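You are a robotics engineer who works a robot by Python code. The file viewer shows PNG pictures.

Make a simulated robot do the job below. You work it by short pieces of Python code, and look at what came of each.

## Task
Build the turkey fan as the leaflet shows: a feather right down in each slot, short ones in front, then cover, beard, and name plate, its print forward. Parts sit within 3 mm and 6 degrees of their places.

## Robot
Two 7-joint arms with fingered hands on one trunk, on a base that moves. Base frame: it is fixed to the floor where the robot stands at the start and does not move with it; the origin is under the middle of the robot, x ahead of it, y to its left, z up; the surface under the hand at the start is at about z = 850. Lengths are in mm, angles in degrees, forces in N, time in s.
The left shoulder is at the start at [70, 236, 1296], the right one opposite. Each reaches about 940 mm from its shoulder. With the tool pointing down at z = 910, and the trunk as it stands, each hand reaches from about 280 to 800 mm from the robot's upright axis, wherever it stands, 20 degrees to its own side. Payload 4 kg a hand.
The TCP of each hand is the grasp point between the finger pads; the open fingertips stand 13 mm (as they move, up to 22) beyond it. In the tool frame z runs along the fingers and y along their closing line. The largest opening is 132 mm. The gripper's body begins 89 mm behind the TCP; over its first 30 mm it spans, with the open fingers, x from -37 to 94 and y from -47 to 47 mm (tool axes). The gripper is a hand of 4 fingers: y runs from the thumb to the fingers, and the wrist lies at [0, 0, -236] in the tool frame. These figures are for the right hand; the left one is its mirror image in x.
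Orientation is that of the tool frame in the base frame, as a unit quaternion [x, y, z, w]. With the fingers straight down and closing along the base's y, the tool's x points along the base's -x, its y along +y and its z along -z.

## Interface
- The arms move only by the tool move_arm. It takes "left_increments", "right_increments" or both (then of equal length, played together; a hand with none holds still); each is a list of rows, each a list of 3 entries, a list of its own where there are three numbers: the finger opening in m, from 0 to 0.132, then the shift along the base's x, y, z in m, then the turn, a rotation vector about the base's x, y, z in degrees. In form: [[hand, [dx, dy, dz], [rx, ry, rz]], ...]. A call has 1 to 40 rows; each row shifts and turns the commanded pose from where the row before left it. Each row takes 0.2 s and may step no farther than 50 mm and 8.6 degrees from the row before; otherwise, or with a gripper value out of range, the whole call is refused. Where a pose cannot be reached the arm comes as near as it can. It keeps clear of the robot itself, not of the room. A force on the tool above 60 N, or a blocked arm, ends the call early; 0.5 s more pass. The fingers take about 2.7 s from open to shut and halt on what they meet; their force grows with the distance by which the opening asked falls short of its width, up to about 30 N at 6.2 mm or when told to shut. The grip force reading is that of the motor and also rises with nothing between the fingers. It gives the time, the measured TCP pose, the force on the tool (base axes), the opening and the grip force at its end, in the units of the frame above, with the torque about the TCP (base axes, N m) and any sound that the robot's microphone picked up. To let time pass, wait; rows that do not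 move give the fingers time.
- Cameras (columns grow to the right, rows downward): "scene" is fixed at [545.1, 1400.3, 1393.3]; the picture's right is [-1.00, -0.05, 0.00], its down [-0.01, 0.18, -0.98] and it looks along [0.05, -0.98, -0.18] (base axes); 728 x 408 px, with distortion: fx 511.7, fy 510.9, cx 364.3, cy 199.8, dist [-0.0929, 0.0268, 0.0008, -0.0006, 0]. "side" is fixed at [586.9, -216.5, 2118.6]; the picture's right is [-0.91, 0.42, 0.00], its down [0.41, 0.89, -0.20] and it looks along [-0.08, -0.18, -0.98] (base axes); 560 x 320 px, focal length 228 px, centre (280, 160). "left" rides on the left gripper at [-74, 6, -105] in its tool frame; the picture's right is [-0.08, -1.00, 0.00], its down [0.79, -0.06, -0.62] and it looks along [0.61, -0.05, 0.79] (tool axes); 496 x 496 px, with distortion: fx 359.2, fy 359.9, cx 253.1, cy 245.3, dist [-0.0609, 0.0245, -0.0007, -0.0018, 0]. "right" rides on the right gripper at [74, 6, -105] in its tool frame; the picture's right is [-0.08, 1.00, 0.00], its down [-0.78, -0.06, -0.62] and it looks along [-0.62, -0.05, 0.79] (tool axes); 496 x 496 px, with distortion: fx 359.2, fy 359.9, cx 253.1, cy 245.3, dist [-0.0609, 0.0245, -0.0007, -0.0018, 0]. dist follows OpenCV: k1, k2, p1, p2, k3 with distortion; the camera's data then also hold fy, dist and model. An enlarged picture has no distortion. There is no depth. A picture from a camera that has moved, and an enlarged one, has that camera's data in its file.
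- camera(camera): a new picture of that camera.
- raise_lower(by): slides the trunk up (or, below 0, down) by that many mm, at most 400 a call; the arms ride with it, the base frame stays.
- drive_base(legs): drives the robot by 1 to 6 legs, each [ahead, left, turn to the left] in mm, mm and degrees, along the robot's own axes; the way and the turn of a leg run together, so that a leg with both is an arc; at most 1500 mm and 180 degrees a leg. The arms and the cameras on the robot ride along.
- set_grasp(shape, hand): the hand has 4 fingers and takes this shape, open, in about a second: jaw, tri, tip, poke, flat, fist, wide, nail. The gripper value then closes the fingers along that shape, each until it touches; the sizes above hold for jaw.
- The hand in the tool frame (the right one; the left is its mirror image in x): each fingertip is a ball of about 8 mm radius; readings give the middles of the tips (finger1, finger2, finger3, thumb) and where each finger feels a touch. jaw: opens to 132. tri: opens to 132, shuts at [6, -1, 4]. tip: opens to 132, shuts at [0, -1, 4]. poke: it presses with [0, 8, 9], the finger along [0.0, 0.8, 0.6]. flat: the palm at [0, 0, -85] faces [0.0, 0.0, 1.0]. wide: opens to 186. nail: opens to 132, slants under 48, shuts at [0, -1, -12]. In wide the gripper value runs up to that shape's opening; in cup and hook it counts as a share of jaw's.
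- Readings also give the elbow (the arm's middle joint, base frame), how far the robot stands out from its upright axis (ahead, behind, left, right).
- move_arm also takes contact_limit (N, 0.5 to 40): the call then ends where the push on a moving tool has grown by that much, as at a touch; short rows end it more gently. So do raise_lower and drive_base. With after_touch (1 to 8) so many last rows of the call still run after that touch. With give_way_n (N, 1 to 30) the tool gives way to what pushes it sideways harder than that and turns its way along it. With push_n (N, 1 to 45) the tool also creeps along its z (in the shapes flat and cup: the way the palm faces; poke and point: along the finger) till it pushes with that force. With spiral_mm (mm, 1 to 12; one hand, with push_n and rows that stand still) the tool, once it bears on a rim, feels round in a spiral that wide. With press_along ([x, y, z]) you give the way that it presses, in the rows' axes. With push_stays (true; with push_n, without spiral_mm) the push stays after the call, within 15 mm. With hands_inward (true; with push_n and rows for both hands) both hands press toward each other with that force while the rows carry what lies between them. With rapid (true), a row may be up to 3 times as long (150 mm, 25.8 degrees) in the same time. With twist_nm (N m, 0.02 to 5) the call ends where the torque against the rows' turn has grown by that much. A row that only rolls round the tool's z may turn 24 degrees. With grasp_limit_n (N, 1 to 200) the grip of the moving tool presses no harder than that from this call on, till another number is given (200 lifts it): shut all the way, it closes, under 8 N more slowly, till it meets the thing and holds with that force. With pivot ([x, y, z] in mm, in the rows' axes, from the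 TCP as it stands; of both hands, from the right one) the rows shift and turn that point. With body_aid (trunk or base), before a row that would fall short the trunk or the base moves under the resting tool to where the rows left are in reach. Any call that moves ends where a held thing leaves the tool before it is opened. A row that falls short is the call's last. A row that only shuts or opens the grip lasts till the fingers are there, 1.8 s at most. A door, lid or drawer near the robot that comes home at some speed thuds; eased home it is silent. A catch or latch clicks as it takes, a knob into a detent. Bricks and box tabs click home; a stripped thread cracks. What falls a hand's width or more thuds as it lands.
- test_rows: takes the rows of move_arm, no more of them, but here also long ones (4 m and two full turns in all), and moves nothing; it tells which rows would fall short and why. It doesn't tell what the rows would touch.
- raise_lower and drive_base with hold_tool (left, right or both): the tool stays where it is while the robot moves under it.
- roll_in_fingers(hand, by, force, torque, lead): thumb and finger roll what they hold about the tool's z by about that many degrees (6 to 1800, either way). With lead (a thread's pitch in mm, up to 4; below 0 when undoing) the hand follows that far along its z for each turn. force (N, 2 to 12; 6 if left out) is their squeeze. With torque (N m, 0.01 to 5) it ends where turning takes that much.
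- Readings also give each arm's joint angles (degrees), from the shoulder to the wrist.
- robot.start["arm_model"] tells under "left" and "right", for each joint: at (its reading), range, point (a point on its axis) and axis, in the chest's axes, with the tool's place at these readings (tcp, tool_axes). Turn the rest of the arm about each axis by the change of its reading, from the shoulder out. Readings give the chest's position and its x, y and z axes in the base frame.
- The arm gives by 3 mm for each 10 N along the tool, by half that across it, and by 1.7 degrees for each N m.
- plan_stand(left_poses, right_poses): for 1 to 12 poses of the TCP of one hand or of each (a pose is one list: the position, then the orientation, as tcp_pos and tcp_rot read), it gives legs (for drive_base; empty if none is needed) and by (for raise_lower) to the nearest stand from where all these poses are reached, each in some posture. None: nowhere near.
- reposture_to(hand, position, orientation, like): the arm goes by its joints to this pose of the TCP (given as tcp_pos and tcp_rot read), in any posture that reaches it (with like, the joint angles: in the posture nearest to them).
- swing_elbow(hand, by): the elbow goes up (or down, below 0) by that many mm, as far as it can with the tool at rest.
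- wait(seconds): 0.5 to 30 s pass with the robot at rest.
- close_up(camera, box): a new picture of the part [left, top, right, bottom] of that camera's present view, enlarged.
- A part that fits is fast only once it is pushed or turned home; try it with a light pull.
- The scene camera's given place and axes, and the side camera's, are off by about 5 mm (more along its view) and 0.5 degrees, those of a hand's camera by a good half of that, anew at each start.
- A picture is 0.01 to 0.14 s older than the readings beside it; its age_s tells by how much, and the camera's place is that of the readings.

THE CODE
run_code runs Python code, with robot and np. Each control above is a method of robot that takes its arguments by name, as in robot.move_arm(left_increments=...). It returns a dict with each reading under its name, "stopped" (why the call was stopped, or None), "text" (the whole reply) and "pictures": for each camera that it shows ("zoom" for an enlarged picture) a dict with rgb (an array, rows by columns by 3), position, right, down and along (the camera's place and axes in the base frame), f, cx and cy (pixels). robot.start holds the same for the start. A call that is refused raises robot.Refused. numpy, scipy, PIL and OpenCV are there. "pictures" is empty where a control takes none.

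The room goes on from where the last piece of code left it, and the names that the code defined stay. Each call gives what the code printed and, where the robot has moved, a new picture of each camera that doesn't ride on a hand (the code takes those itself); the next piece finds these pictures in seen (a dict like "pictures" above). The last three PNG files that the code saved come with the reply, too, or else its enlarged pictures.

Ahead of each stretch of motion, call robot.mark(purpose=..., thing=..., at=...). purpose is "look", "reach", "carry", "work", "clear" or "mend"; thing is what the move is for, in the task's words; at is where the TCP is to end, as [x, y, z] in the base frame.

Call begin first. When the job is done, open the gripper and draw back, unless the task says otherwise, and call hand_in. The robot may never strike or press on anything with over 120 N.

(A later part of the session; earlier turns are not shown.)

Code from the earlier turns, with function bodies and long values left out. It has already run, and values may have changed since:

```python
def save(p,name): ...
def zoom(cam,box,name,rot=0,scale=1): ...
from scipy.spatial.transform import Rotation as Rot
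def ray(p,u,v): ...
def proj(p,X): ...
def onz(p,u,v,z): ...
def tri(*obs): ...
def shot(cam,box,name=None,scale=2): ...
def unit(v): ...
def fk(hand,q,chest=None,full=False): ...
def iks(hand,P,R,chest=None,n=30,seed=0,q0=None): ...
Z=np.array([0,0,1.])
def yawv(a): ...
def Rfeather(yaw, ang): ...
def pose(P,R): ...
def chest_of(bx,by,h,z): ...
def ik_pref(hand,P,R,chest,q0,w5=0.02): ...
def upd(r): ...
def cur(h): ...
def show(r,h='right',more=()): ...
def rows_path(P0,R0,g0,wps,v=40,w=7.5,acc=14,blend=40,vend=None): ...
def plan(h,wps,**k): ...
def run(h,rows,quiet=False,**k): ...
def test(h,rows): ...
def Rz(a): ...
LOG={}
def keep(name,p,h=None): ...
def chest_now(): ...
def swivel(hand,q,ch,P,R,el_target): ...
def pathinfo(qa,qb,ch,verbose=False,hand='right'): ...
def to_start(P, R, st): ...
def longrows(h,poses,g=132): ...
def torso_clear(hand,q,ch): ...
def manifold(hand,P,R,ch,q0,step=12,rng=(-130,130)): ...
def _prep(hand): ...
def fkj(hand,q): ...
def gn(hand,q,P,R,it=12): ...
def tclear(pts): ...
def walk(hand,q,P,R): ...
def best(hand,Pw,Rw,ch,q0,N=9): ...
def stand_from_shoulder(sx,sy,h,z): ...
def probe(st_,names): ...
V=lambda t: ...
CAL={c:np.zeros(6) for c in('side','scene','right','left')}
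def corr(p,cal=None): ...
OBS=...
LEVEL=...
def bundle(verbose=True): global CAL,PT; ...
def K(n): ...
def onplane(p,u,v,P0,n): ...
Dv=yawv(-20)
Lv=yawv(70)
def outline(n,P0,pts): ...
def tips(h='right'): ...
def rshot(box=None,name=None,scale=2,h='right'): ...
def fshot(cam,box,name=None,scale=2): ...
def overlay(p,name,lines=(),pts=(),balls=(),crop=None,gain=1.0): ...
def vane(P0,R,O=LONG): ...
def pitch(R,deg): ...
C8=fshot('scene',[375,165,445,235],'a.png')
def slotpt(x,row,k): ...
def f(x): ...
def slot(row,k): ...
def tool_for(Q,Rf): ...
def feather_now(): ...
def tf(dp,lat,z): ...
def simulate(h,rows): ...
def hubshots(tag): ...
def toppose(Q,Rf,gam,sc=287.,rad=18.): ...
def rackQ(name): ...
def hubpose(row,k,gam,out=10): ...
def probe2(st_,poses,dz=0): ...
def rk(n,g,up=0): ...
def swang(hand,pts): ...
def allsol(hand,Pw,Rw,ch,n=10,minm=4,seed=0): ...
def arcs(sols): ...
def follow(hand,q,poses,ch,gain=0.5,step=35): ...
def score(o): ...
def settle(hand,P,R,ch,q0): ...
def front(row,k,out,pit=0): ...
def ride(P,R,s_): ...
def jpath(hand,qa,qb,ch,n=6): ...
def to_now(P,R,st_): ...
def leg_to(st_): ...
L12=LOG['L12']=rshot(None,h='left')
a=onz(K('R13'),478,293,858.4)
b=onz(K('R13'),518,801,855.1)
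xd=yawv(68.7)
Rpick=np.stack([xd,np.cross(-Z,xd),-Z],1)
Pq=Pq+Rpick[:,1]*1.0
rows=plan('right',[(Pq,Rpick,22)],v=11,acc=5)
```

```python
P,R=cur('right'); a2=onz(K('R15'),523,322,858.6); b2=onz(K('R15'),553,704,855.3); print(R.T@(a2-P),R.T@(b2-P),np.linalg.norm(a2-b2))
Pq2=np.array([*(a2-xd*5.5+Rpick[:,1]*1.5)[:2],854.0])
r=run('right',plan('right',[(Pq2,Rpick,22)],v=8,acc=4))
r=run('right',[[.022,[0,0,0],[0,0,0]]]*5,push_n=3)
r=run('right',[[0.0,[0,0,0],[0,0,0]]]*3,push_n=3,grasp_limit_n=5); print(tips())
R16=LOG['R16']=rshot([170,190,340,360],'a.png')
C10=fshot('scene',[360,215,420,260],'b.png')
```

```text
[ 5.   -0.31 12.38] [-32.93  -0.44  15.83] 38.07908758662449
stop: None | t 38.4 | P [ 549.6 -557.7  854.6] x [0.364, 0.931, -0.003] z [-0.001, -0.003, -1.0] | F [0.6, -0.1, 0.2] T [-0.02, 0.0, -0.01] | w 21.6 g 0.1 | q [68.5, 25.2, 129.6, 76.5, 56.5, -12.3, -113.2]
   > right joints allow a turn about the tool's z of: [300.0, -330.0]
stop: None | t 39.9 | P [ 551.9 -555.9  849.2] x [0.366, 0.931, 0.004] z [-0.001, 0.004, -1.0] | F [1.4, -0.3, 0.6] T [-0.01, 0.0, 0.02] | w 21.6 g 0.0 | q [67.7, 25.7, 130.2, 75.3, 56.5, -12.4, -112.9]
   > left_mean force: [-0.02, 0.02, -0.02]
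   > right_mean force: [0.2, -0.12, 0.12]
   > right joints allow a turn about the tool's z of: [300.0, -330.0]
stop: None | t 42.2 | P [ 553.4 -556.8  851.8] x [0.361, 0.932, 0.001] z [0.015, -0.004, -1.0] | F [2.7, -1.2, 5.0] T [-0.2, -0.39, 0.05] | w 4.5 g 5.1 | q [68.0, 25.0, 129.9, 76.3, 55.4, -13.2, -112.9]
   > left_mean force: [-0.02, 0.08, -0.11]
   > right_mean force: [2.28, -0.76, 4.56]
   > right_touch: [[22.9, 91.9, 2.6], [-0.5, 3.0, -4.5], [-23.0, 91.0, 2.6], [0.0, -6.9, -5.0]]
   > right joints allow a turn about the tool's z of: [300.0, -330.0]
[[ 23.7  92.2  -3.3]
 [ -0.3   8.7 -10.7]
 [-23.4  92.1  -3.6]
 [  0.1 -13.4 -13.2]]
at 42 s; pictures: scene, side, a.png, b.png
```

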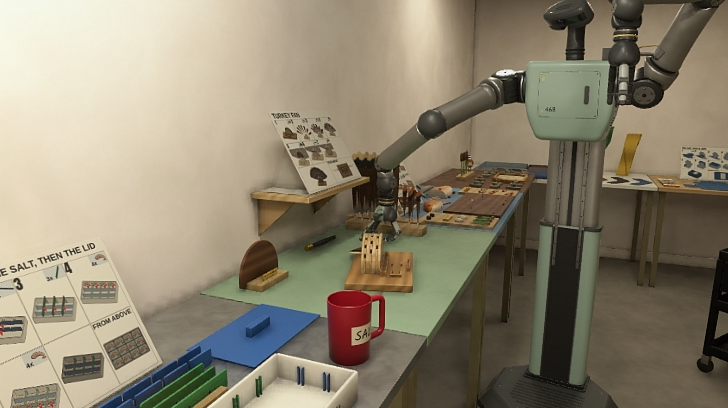

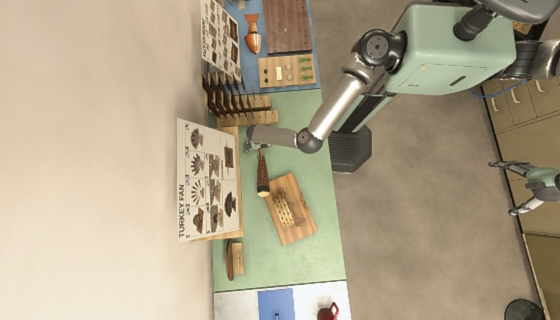

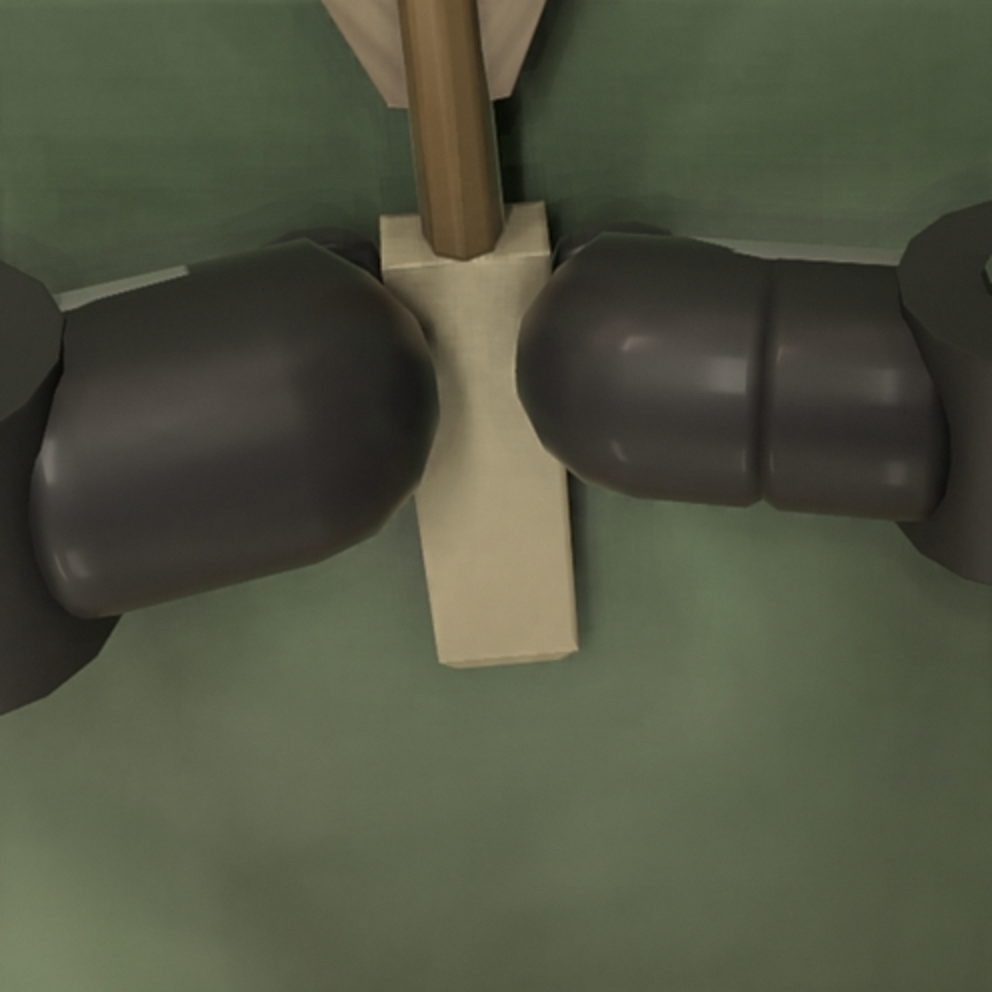

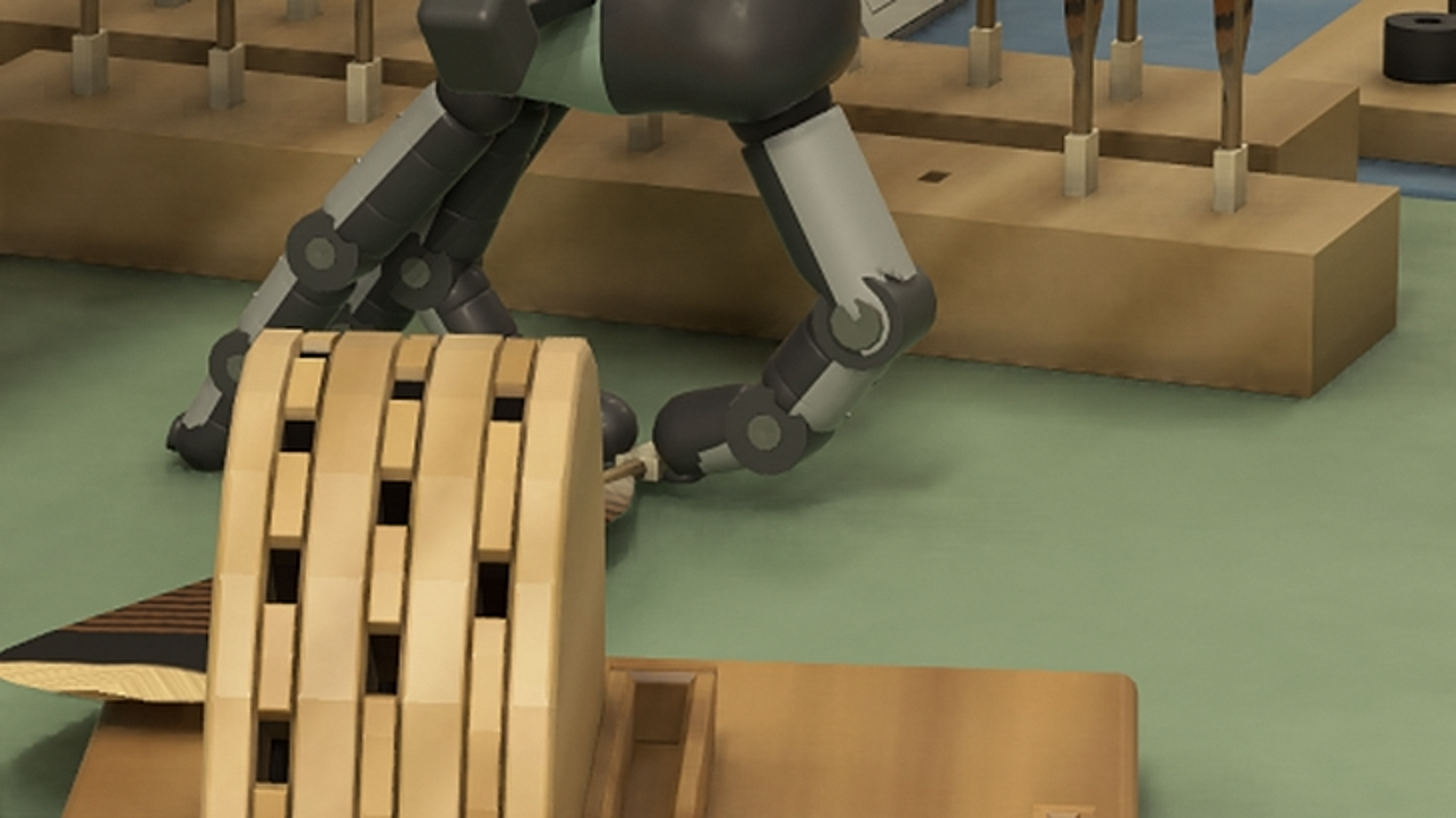

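```python
r=run('right',[[0,[0,0,.008],[0,0,0]]]*3); print(tips())
C11=fshot('scene',[335,215,420,265],'a.png')
R17=LOG['R17']=rshot([170,190,340,360],'b.png')
L13=rshot([75,305,235,425],'c.png',h='left')
```

```text
stop: None | t 43.3 | P [ 551.1 -556.4  872.9] x [0.36, 0.933, 0.006] z [0.001, 0.006, -1.0] | F [1.0, 0.8, 0.9] T [-0.02, -0.01, -0.01] | w 4.1 g 4.9 | q [70.4, 24.8, 127.2, 79.4, 59.0, -12.7, -115.2]
   > right_touch: [-, [-0.6, 2.2, -4.4], -, [0.2, -7.2, -4.0]]
   > right joints allow a turn about the tool's z of: [300.0, -80.0]
[[ 23.   85.9   0. ]
 [ -0.3   8.7 -10.7]
 [-23.2  86.2   0.1]
 [  0.1 -13.4 -13.2]]
at 43 s; pictures: scene, side, a.png, b.png, c.png
```

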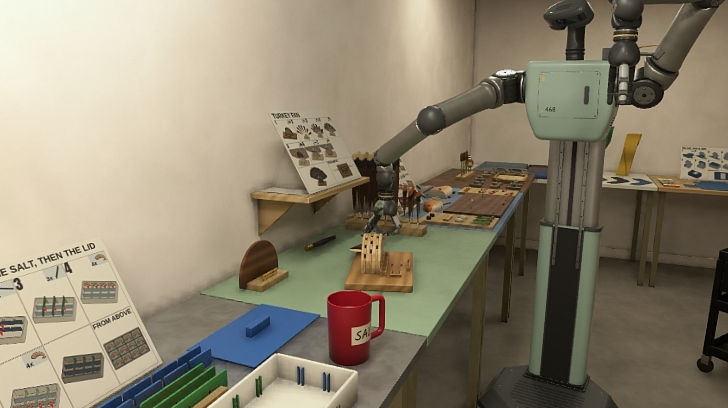

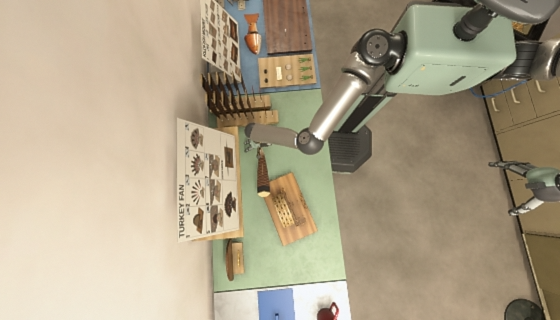

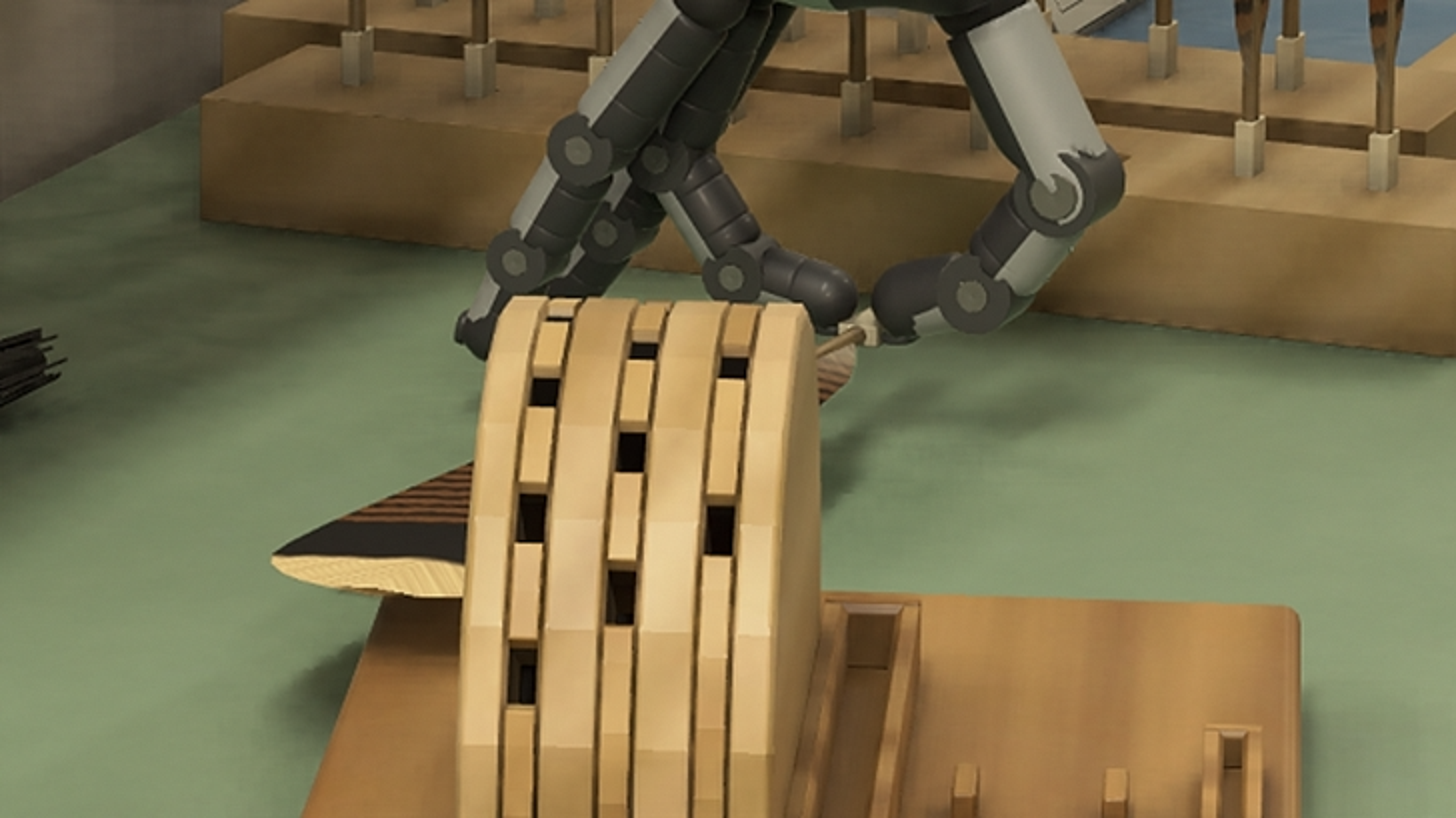

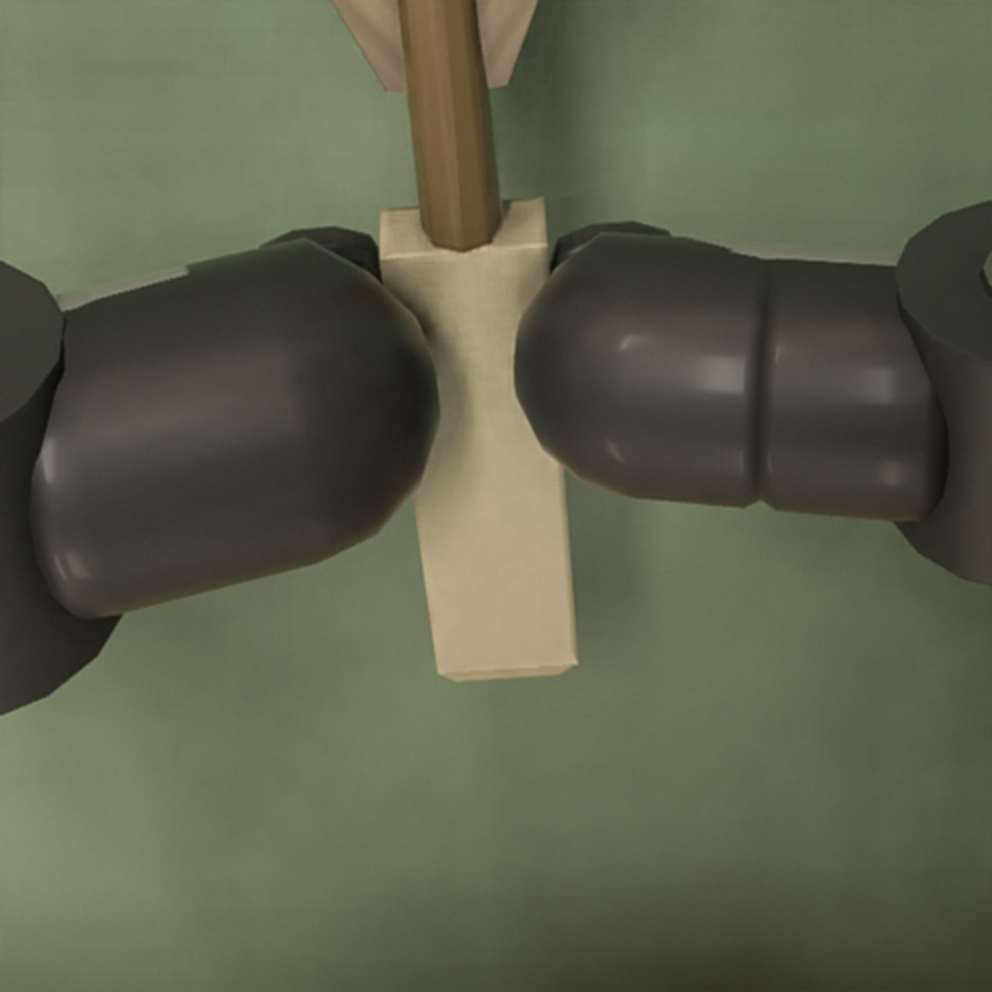

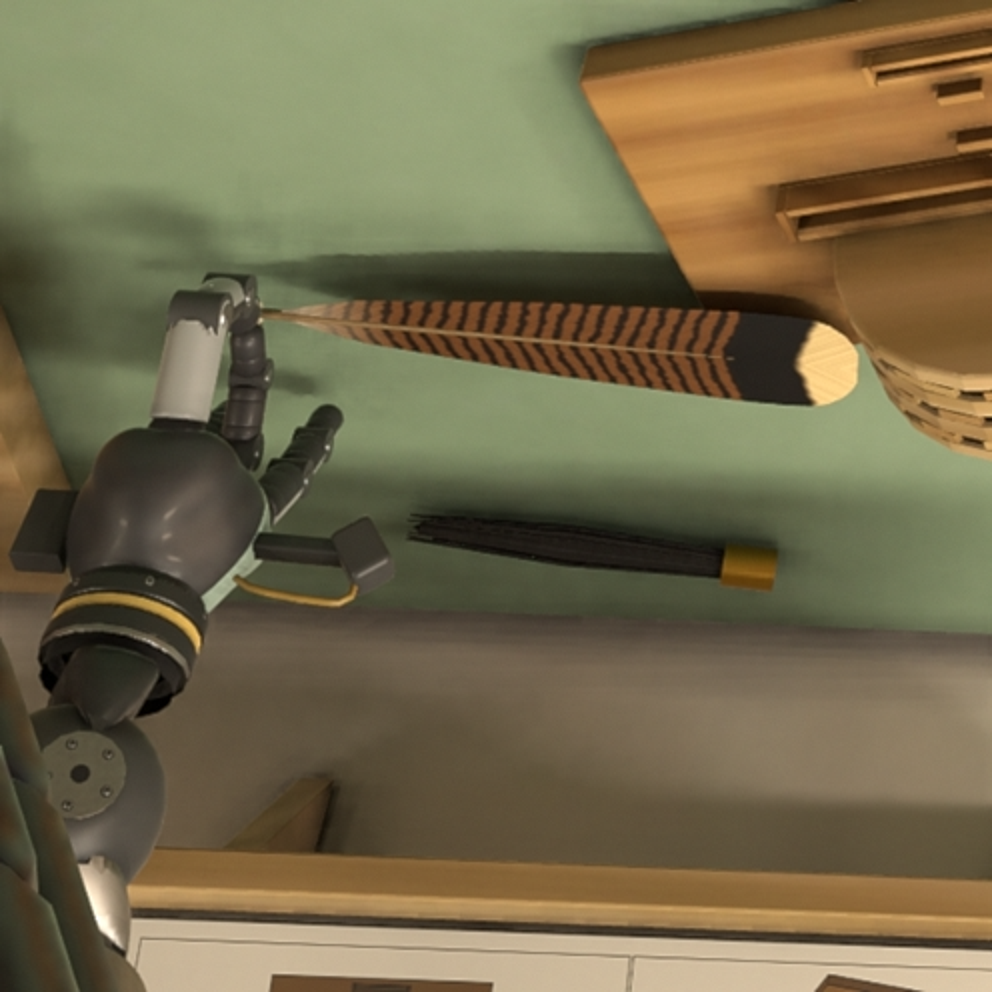

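```python
C12=fshot('scene',[335,215,420,265],'a.png')
print(np.abs(C12['rgb'].astype(int)-C11['rgb'])[520:620,260:460].mean(),np.abs(C12['rgb'].astype(int)-C11['rgb'])[650:750,60:260].mean())
P,R=cur('right')
FR=pitch(np.eye(3),2.0); FQ=np.array([-35,-2.4,-3.0]); print(FR[:,0])
M,Rs=slot(1,0)
Pw1=P+Z*45-Dv*10+Lv*15; Rw1=pitch(R,25); print(Rw1[:,0],Rw1[:,2])
Pe,Re=tool_for(M+Z*18-Rs[:,2]*3,Rs)
Rw2=Rz(-25)@pitch(R,62)
wps=[(Pw1,Rw1,0),(np.array([555,-420,1000.]),Rw2,0),(Pe+[-25,-110,20],Rz(12)@Re,0),(Pe,Re,0)]
rows=plan('right',wps,v=40,w=8.2,blend=60,acc=20); test('right',rows)
for P,R in simulate('right',rows):
    T=P+R@(FQ+FR[:,0]*320); W=P-R[:,2]*236; print(P.round(0),'tip',T.round(0),round(T@Dv),'wrist',W.round(0),round(W@Dv),round(W@Lv))
```

```text
0.76595 0.78875
[ 1.    0.   -0.03]
[0.33 0.84 0.43] [ 0.15  0.4  -0.9 ]
18 rows: right hand would fall short: row 8, 9, 10, 11, 14, 15, 16, 17, 18 (row 8: joint 3, 5 at its end (1 is at the shoulder); short by 17.0 mm and 6.0 degrees; another posture of the arm reaches the last pose; with body_aid the robot looks for a place from which the rows are in reach)
right fingertips at the last pose, as now bent (base frame): [[606.0, -273.0, 1054.0], [597.0, -194.0, 1032.0], [604.0, -272.0, 1008.0], [596.0, -172.0, 1032.0]]
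[ 551. -554.  879.] tip [ 650. -289.  910.] 710 wrist [ 546. -568. 1114.] 707 -347
[ 549. -549.  891.] tip [ 647. -290.  957.] 707 wrist [ 534. -589. 1123.] 704 -371
[ 548. -542.  906.] tip [ 643. -294. 1009.] 705 wrist [ 521. -612. 1130.] 698 -397
[ 548. -530.  921.] tip [ 643. -299. 1060.] 706 wrist [ 504. -625. 1133.] 688 -415
[ 549. -512.  936.] tip [ 646. -304. 1105.] 711 wrist [ 486. -626. 1133.] 671 -422
[ 550. -491.  951.] tip [ 651. -308. 1145.] 717 wrist [ 466. -618. 1131.] 649 -421
[ 552. -469.  966.] tip [ 652. -314. 1183.] 720 wrist [ 446. -606. 1127.] 626 -417
[ 553. -448.  981.] tip [ 649. -322. 1218.] 720 wrist [ 427. -590. 1121.] 603 -408
[ 556. -426.  995.] tip [ 644. -329. 1248.] 717 wrist [ 408. -567. 1113.] 578 -393
[ 559. -402. 1007.] tip [ 636. -330. 1271.] 711 wrist [ 391. -535. 1105.] 550 -369
[ 565. -380. 1017.] tip [ 628. -325. 1289.] 701 wrist [ 376. -497. 1096.] 523 -338
[ 570. -357. 1026.] tip [ 618. -319. 1304.] 690 wrist [ 364. -455. 1087.] 498 -303
[ 575. -334. 1035.] tip [ 605. -311. 1318.] 675 wrist [ 356. -412. 1077.] 476 -265
[ 581. -308. 1043.] tip [ 593. -298. 1328.] 659 wrist [ 353. -363. 1066.] 456 -220
[ 590. -271. 1045.] tip [ 589. -268. 1330.] 645 wrist [ 356. -301. 1056.] 437 -161
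[ 599. -234. 1040.] tip [ 595. -231. 1325.] 638 wrist [ 363. -244. 1048.] 425 -106
[ 606. -201. 1034.] tip [ 602. -198. 1319.] 634 wrist [ 370. -197. 1042.] 415 -59
[ 609. -186. 1031.] tip [ 605. -184. 1316.] 632 wrist [ 374. -176. 1039.] 411 -37
at 43 s; pictures: scene, side, a.png
```

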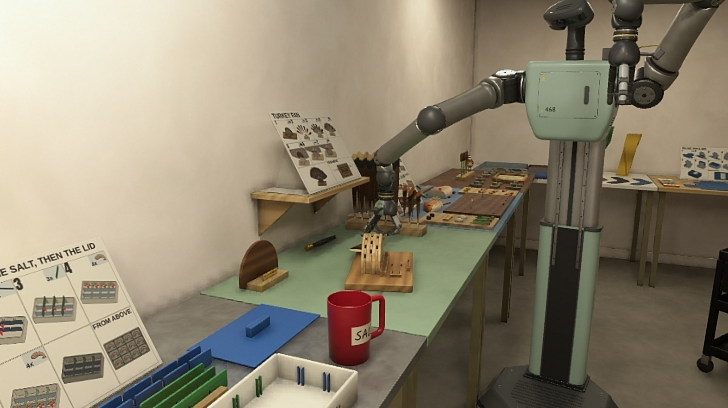

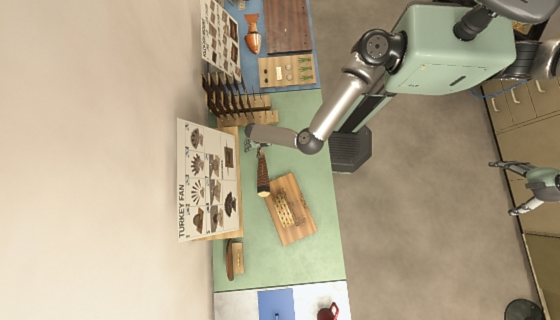

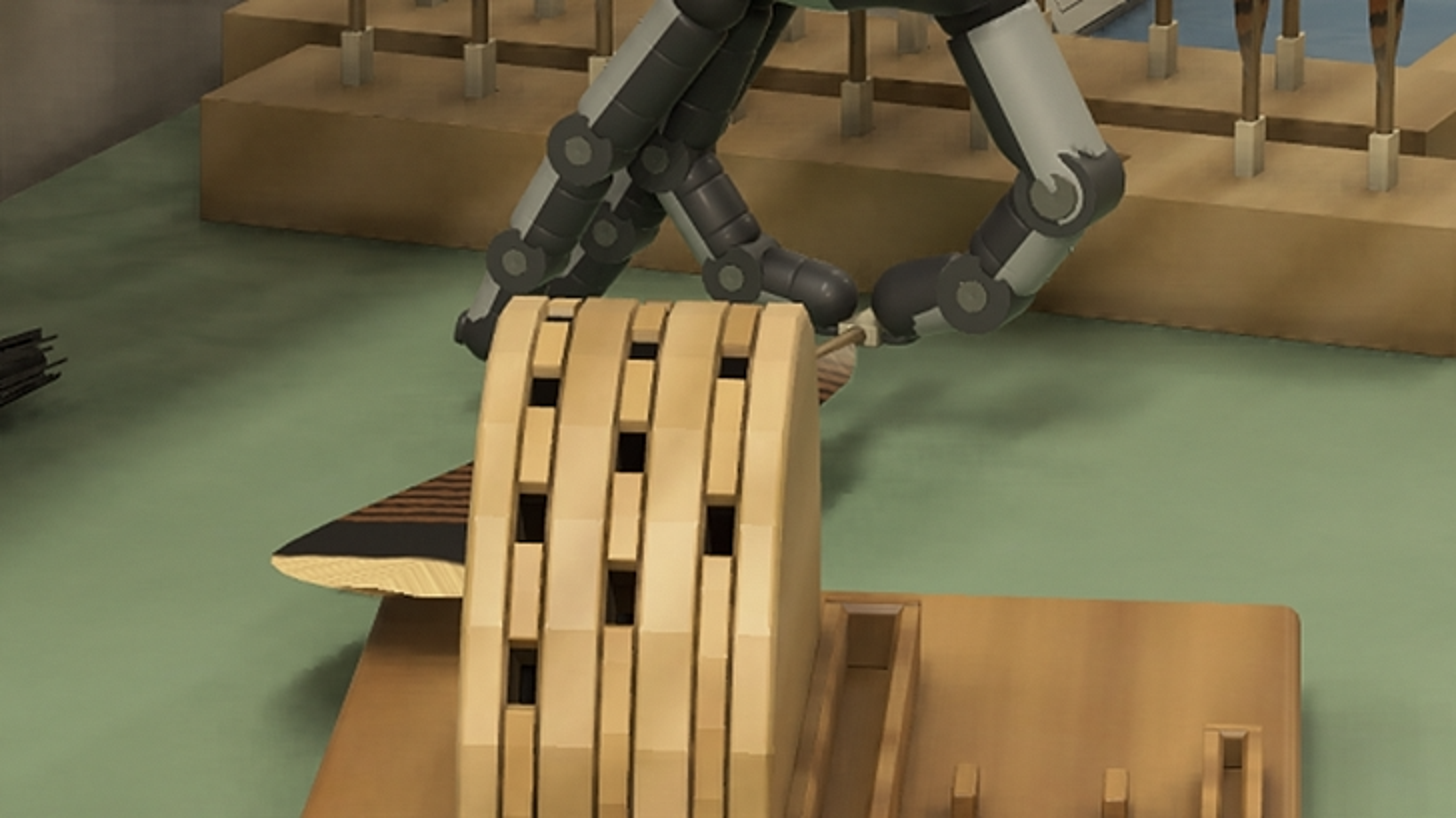

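```python
from scipy.spatial.transform import Slerp
def slerp(Ra,Rb,s): return Rot.from_rotvec(Rot.from_matrix(Rb@Ra.T).as_rotvec()*s).as_matrix()@Ra
P,R=cur('right')
cands={}
cands['direct']=[(P+Z*40,slerp(R,Re,.12),0),(Pe+[-15,-70,15],slerp(R,Re,.88),0),(Pe,Re,0)]
cands['late']=[(P+Z*40,slerp(R,Re,.12),0),(Pe+[-30,-150,10],slerp(R,Re,.55),0),(Pe,Re,0)]
cands['pitchfirst']=[(P+Z*45+Lv*20,pitch(R,22),0),(Pe+[-20,-110,10],slerp(pitch(R,22),Re,.7),0),(Pe,Re,0)]
for k,w in cands.items():
    rows=plan('right',w,v=40,w=8.2,blend=60,acc=20); print(k); test('right',rows+[[0,[0,0,-.02],[0,0,0]]]*2)
    print('  ',[(round((P_+R_@(FQ+FR[:,0]*320))@Dv),round((P_+R_@(FQ+FR[:,0]*320))[2])) for P_,R_ in simulate('right',rows)])
    print('  ',[(P_+R_@FQ).round(0).tolist() for P_,R_ in simulate('right',rows)][-8:])
```

```text
direct
17 rows: every row is in reach
right fingertips at the last pose, as now bent (base frame): [[606.0, -273.0, 1014.0], [598.0, -194.0, 992.0], [604.0, -272.0, 968.0], [597.0, -172.0, 992.0]]
   [(719, 910), (734, 955), (746, 1002), (752, 1045), (755, 1086), (755, 1126), (752, 1165), (745, 1201), (734, 1235), (720, 1266), (703, 1293), (683, 1315), (660, 1323), (641, 1319), (632, 1316)]
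   [[555.0, -405.0, 963.0], [561.0, -372.0, 973.0], [567.0, -340.0, 984.0], [574.0, -307.0, 995.0], [581.0, -274.0, 1005.0], [591.0, -235.0, 1006.0], [601.0, -200.0, 999.0], [605.0, -184.0, 996.0]]
late
18 rows: every row is in reach
right fingertips at the last pose, as now bent (base frame): [[606.0, -272.0, 1014.0], [598.0, -194.0, 992.0], [604.0, -272.0, 968.0], [597.0, -172.0, 992.0]]
   [(718, 908), (733, 952), (743, 1002), (748, 1046), (749, 1090), (748, 1132), (745, 1174), (740, 1214), (732, 1250), (722, 1275), (710, 1291), (696, 1302), (679, 1311), (659, 1315), (640, 1317), (632, 1316)]
   [[559.0, -356.0, 1008.0], [566.0, -325.0, 1011.0], [572.0, -297.0, 1008.0], [580.0, -270.0, 1005.0], [587.0, -243.0, 1001.0], [595.0, -217.0, 999.0], [602.0, -194.0, 997.0], [605.0, -184.0, 996.0]]
pitchfirst
18 rows: right hand would fall short: row 9 (row 9: joint 3 at its end (1 is at the shoulder); short by 7.0 mm and 2.0 degrees; another posture of the arm reaches the last pose; with body_aid the robot looks for a place from which the rows are in reach)
right fingertips at the last pose, as now bent (base frame): [[606.0, -273.0, 1013.0], [598.0, -194.0, 991.0], [604.0, -272.0, 967.0], [597.0, -172.0, 991.0]]
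   [(711, 910), (711, 958), (713, 1012), (718, 1060), (725, 1098), (730, 1134), (731, 1168), (730, 1201), (725, 1233), (717, 1263), (706, 1289), (693, 1306), (677, 1315), (658, 1318), (640, 1317), (632, 1316)]
   [[562.0, -389.0, 975.0], [566.0, -357.0, 988.0], [572.0, -325.0, 998.0], [579.0, -292.0, 1004.0], [586.0, -259.0, 1004.0], [594.0, -225.0, 1000.0], [602.0, -197.0, 997.0], [605.0, -184.0, 996.0]]
at 43 s; pictures: scene, side
```

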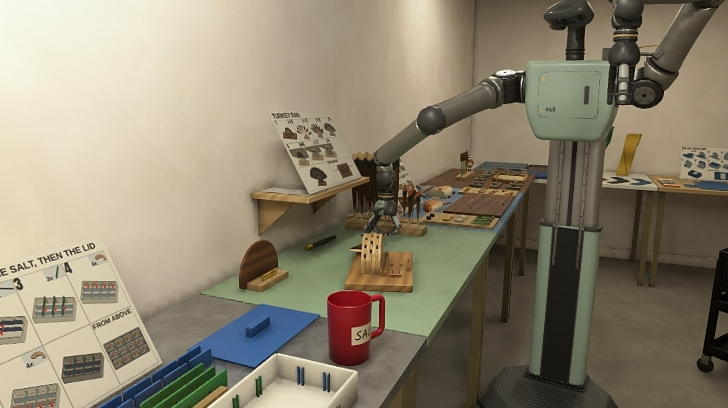

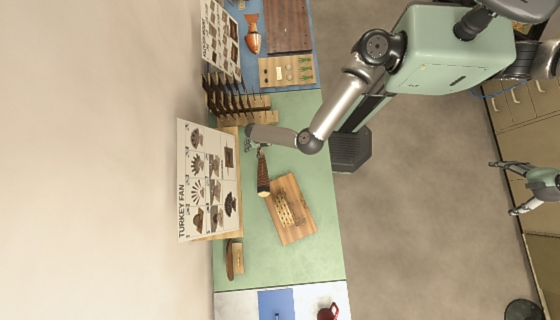

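```python
w=[(P+Z*35-Dv*8,slerp(R,Re,.12),0),(P+Z*75-Dv*50+Lv*70,slerp(R,Re,.38),0),(Pe+[-25,-70,15],slerp(R,Re,.88),0),(Pe,Re,0)]
rows=plan('right',w,v=40,w=8.2,blend=50,acc=20); t=test('right',rows+[[0,[0,0,-.02],[0,0,0]]]*2)
print('  ',[(round((P_+R_@(FQ+FR[:,0]*320))@Dv),round((P_+R_@(FQ+FR[:,0]*320))[2])) for P_,R_ in simulate('right',rows)])
if 'every row' in t['text']:
    r=run('right',rows); print(r['right_elbow'])
    R18=LOG['R18']=rshot(None); save(R18,'a.png')
    C13=LOG['C13']=fshot('scene',[335,205,420,255],'b.png')
    C14=LOG['C14']=fshot('scene',[300,110,450,260],'c.png')
```

```text
17 rows: right hand would fall short: row 12, 13, 14, 15 (row 12: the arm would meet the robot's body; short by 37.0 mm and 8.0 degrees; another posture of the arm reaches the last pose; with body_aid the robot looks for a place from which the rows are in reach)
right fingertips at the last pose, as now bent (base frame): [[605.0, -273.0, 1014.0], [597.0, -194.0, 992.0], [604.0, -272.0, 968.0], [596.0, -172.0, 992.0]]
   [(717, 909), (728, 952), (734, 997), (734, 1038), (732, 1078), (729, 1118), (726, 1158), (722, 1196), (714, 1231), (703, 1263), (689, 1292), (671, 1315), (653, 1323), (638, 1319), (632, 1316)]
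at 43 s; pictures: scene, side
```

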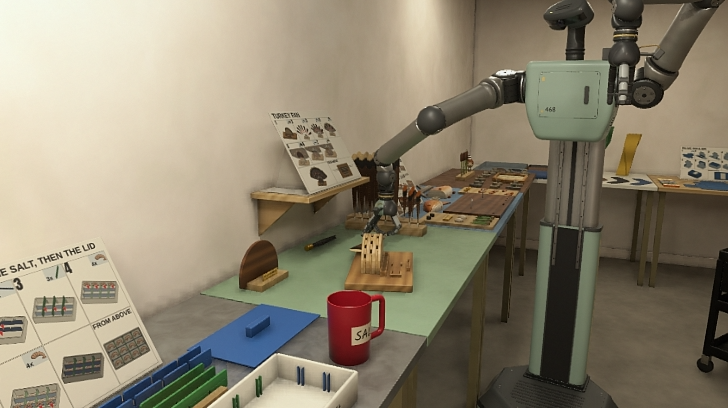

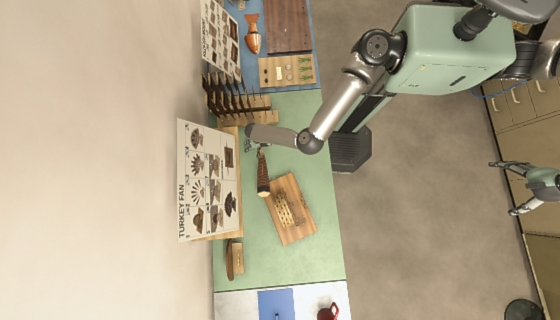

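```python
for s2,l2 in [(.38,70),(.36,130),(.34,190)]:
  for dx,dy,s3 in [(-25,-70,.88),(0,-70,.88),(-15,-110,.65),(0,-110,.65),(-10,-60,.75)]:
    w=[(P+Z*35-Dv*8,slerp(R,Re,.12),0),(P+Z*(40+l2*.45)-Dv*48+Lv*l2,slerp(R,Re,s2),0),(Pe+[dx,dy,15],slerp(R,Re,s3),0),(Pe,Re,0)]
    rows=plan('right',w,v=40,w=8.2,blend=50,acc=20); t=robot.test_rows(right_increments=rows+[[0,[0,0,-.022],[0,0,0]]]*2)
    T=np.array([P_+R_@(FQ+FR[:,0]*300) for P_,R_ in simulate('right',rows)])
    print(s2,l2,dx,dy,s3,len(rows),round((T@Dv).max()),t['text'].split('\n')[0][:130])
```

```text
0.38 70 -25 -70 0.88 15 731 right hand would fall short: row 12, 13, 14, 15 (row 12: the arm would meet the robot's body; short by 36.0 mm and 8.0 degrees; an
0.38 70 0 -70 0.88 15 731 every row is in reach
0.38 70 -15 -110 0.65 16 731 every row is in reach
0.38 70 0 -110 0.65 17 735 every row is in reach
0.38 70 -10 -60 0.75 16 731 every row is in reach
0.36 130 -25 -70 0.88 16 730 right hand would fall short: row 13, 14 (row 13: joint 2, 3 at its end (1 is at the shoulder); short by 26.0 mm and 8.0 degrees; a
0.36 130 0 -70 0.88 16 730 every row is in reach
0.36 130 -15 -110 0.65 16 730 every row is in reach
0.36 130 0 -110 0.65 16 735 every row is in reach
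0.36 130 -10 -60 0.75 16 730 every row is in reach
0.34 190 -25 -70 0.88 17 730 right hand would fall short: row 14, 15 (row 14: joint 2, 3 at its end (1 is at the shoulder); short by 18.0 mm and 8.0 degrees; a
0.34 190 0 -70 0.88 17 730 every row is in reach
0.34 190 -15 -110 0.65 17 730 every row is in reach
0.34 190 0 -110 0.65 17 735 every row is in reach
0.34 190 -10 -60 0.75 17 730 every row is in reach
at 43 s; pictures: scene, side
```

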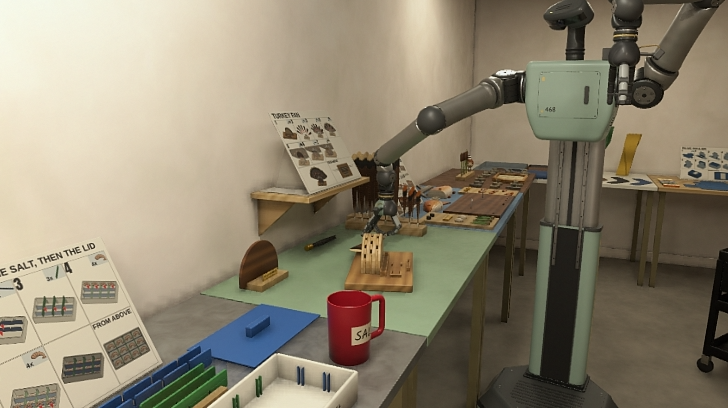

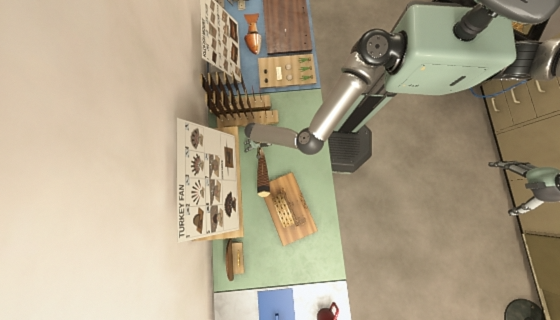

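```python
s2,l2,dx,dy,s3=.38,70,-8,-75,.75
w=[(P+Z*35-Dv*8,slerp(R,Re,.12),0),(P+Z*(40+l2*.45)-Dv*48+Lv*l2,slerp(R,Re,s2),0),(Pe+[dx,dy,15],slerp(R,Re,s3),0),(Pe,Re,0)]
rows=plan('right',w,v=40,w=8.2,blend=50,acc=20); t=test('right',rows+[[0,[0,0,-.022],[0,0,0]]]*2)
if 'every row' in t['text']:
    r=run('right',rows); print(r['right_elbow'])
    R18=LOG['R18']=rshot(None); save(R18,'a.png')
    C13=LOG['C13']=fshot('scene',[335,205,420,255],'b.png')
    C14=LOG['C14']=fshot('scene',[300,110,450,260],'c.png')
```

```text
18 rows: every row is in reach
right fingertips at the last pose, as now bent (base frame): [[606.0, -273.0, 1010.0], [597.0, -194.0, 988.0], [604.0, -272.0, 964.0], [596.0, -172.0, 988.0]]
stop: None | t 47.7 | P [ 609.4 -186.4 1031. ] x [0.037, -0.007, 0.999] z [0.998, -0.048, -0.037] | F [0.3, 1.0, -0.1] T [-0.01, 0.03, -0.01] | w 3.4 g 3.1 | q [64.2, -20.7, 138.4, 62.9, -58.9, 9.6, 1.4]
   > right_touch: [-, [-4.7, 2.6, -4.9], -, [-4.8, -7.5, -6.7]]
   > right joints allow a turn about the tool's z of: [170.0, 0.0]
[163.7, -233.8, 1289.3]
at 48 s; pictures: scene, side, a.png, b.png, c.png
```

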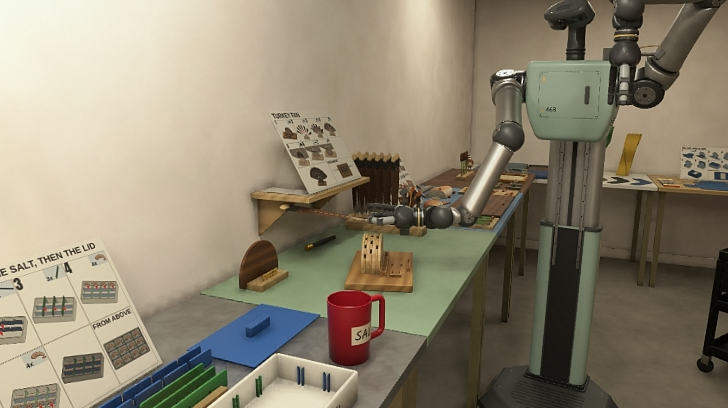

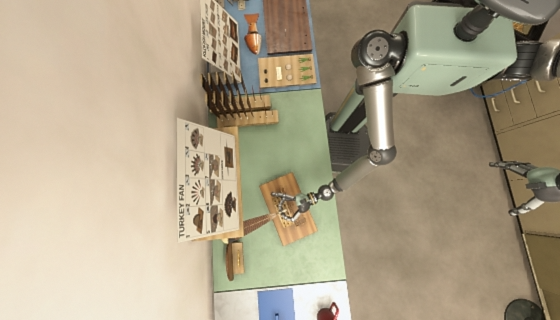

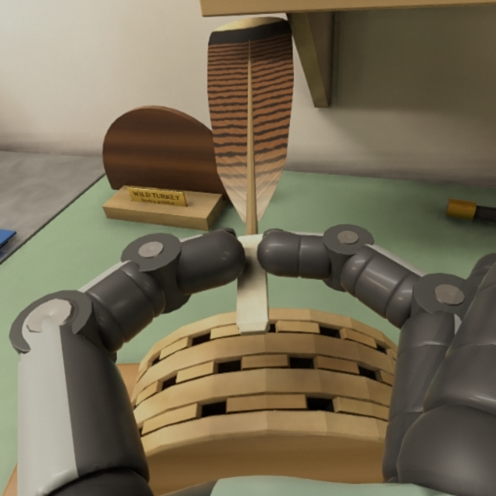

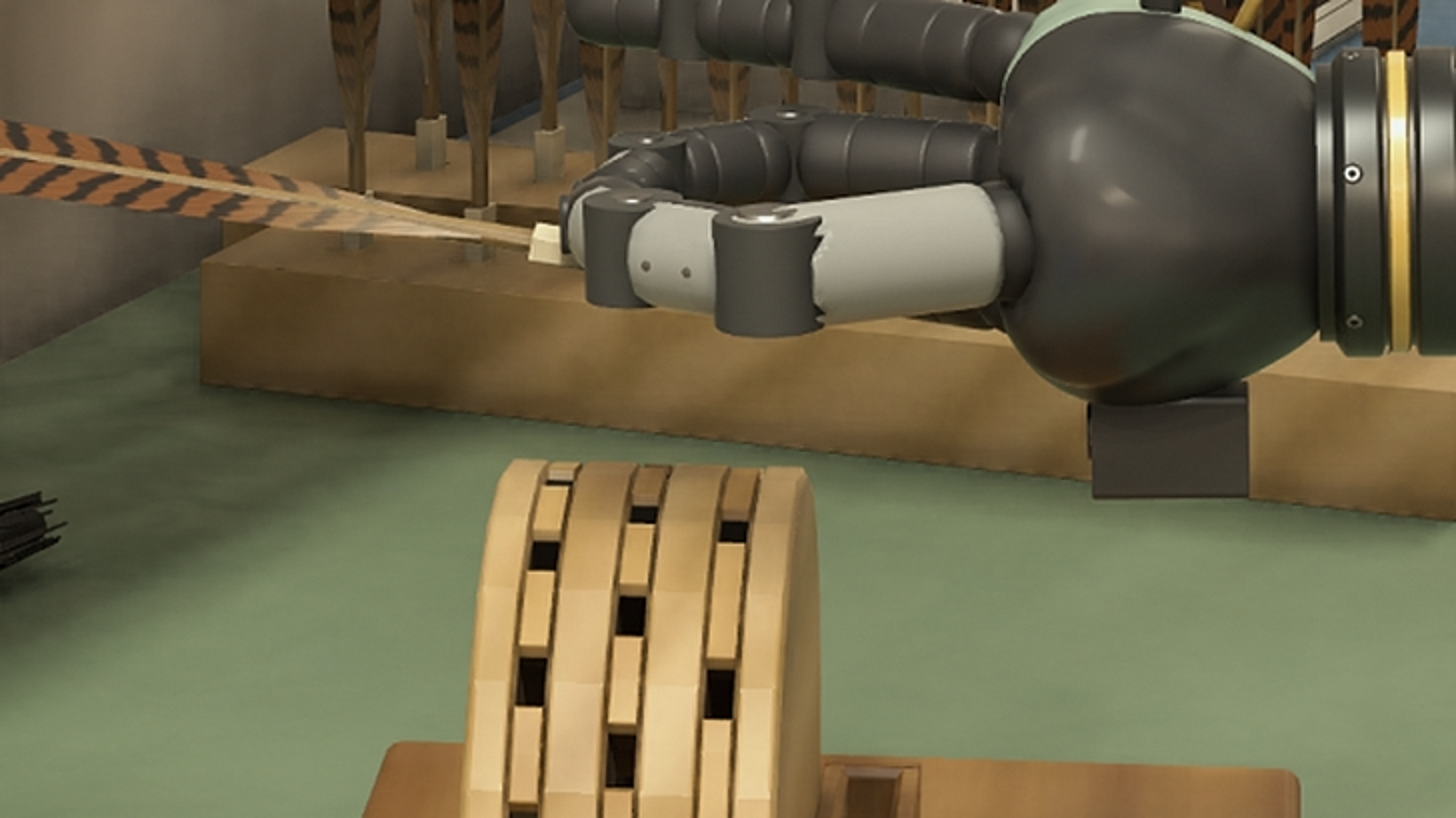

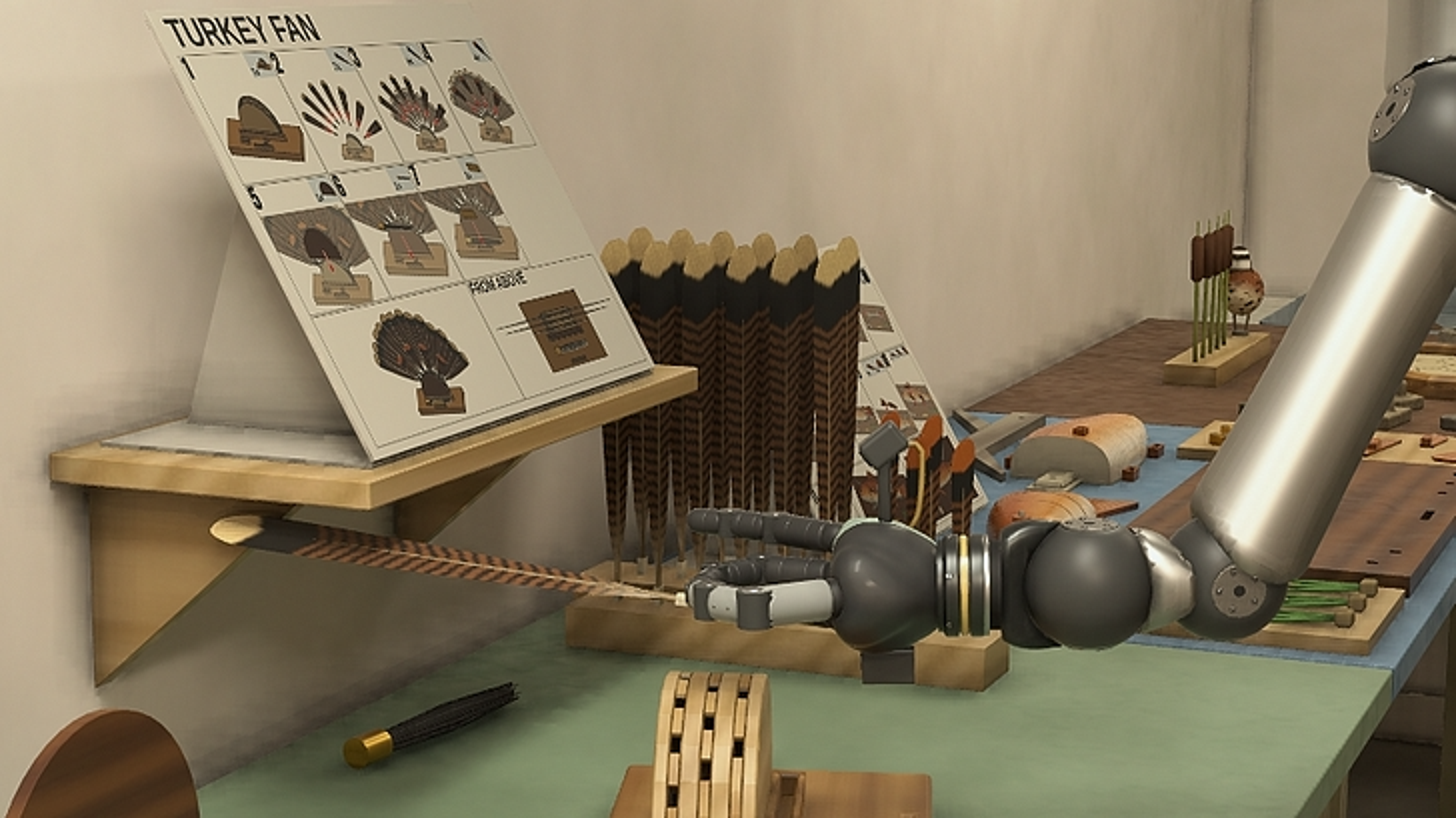

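```python
P,R=cur('right')
tipX=tri((K('R18'),250,17),(K('C14'),209,530)); rt=tri((K('R18'),250,40),(K('C14'),300,538)); qtX=tri((K('R18'),251,235),(K('C13'),533,240))
print(tipX,rt,qtX); ax=unit(tipX[0]-qtX[0]); print(ax,np.degrees(np.arcsin(ax[2])),np.linalg.norm(tipX[0]-qtX[0]),R.T@(qtX[0]-P))
print('hub top',tri((K('C13'),515,460),(K('R18'),262,308)))
for back,pit in [(60,10),(90,10),(130,10),(168,10)]:
    Pe2=P+np.array([-back,back*.045,-42]); rows=plan('right',[(P+[-50,2,-15],pitch(R,-4),0),(Pe2,pitch(R,-pit),0)],v=45,acc=40,blend=20); print(back); test('right',rows)
```

```text
(array([ 890.94, -197.45, 1063.1 ]), [3.1, 3.1]) (array([ 835.92, -194.68, 1056.57]), [0.1, 0.1]) (array([ 613.49, -182.6 , 1027.49]), [1.9, 1.9])
[ 0.99 -0.05  0.13] 7.303559879598492 280.1166559389652 [-3.38 -3.98  4.03]
hub top (array([ 616.45, -184.12,  981.94]), [0.9, 0.9])
60
3 rows: right hand would fall short: row 2, 3 (row 2: the arm would meet the robot's body; short by 22.0 mm and 3.0 degrees; another posture of the arm reaches the last pose; with body_aid the robot looks for a place from which the rows are in reach)
right fingertips at the last pose, as now bent (base frame): [[546.0, -274.0, 1012.0], [537.0, -191.0, 991.0], [536.0, -275.0, 967.0], [538.0, -169.0, 992.0]]
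90
3 rows: right hand would fall short: row 2, 3 (row 2: the arm would meet the robot's body; short by 36.0 mm and 4.0 degrees; another posture of the arm reaches the last pose; with body_aid the robot looks for a place from which the rows are in reach)
right fingertips at the last pose, as now bent (base frame): [[516.0, -273.0, 1012.0], [508.0, -190.0, 991.0], [506.0, -274.0, 967.0], [508.0, -168.0, 992.0]]
130
4 rows: right hand would fall short: row 2, 3, 4 (row 2: the arm would meet the robot's body; short by 33.0 mm and 2.0 degrees; another posture of the arm reaches the last pose; with body_aid the robot looks for a place from which the rows are in reach)
right fingertips at the last pose, as now bent (base frame): [[476.0, -271.0, 1012.0], [468.0, -188.0, 991.0], [466.0, -272.0, 967.0], [468.0, -166.0, 992.0]]
168
5 rows: right hand would fall short: row 2, 3, 4, 5 (row 2: the arm would meet the robot's body; short by 31.0 mm and 2.0 degrees; another posture of the arm reaches the last pose; with body_aid the robot looks for a place from which the rows are in reach)
right fingertips at the last pose, as now bent (base frame): [[438.0, -269.0, 1012.0], [429.0, -187.0, 991.0], [428.0, -271.0, 967.0], [430.0, -165.0, 992.0]]
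at 48 s; pictures: scene, side
```

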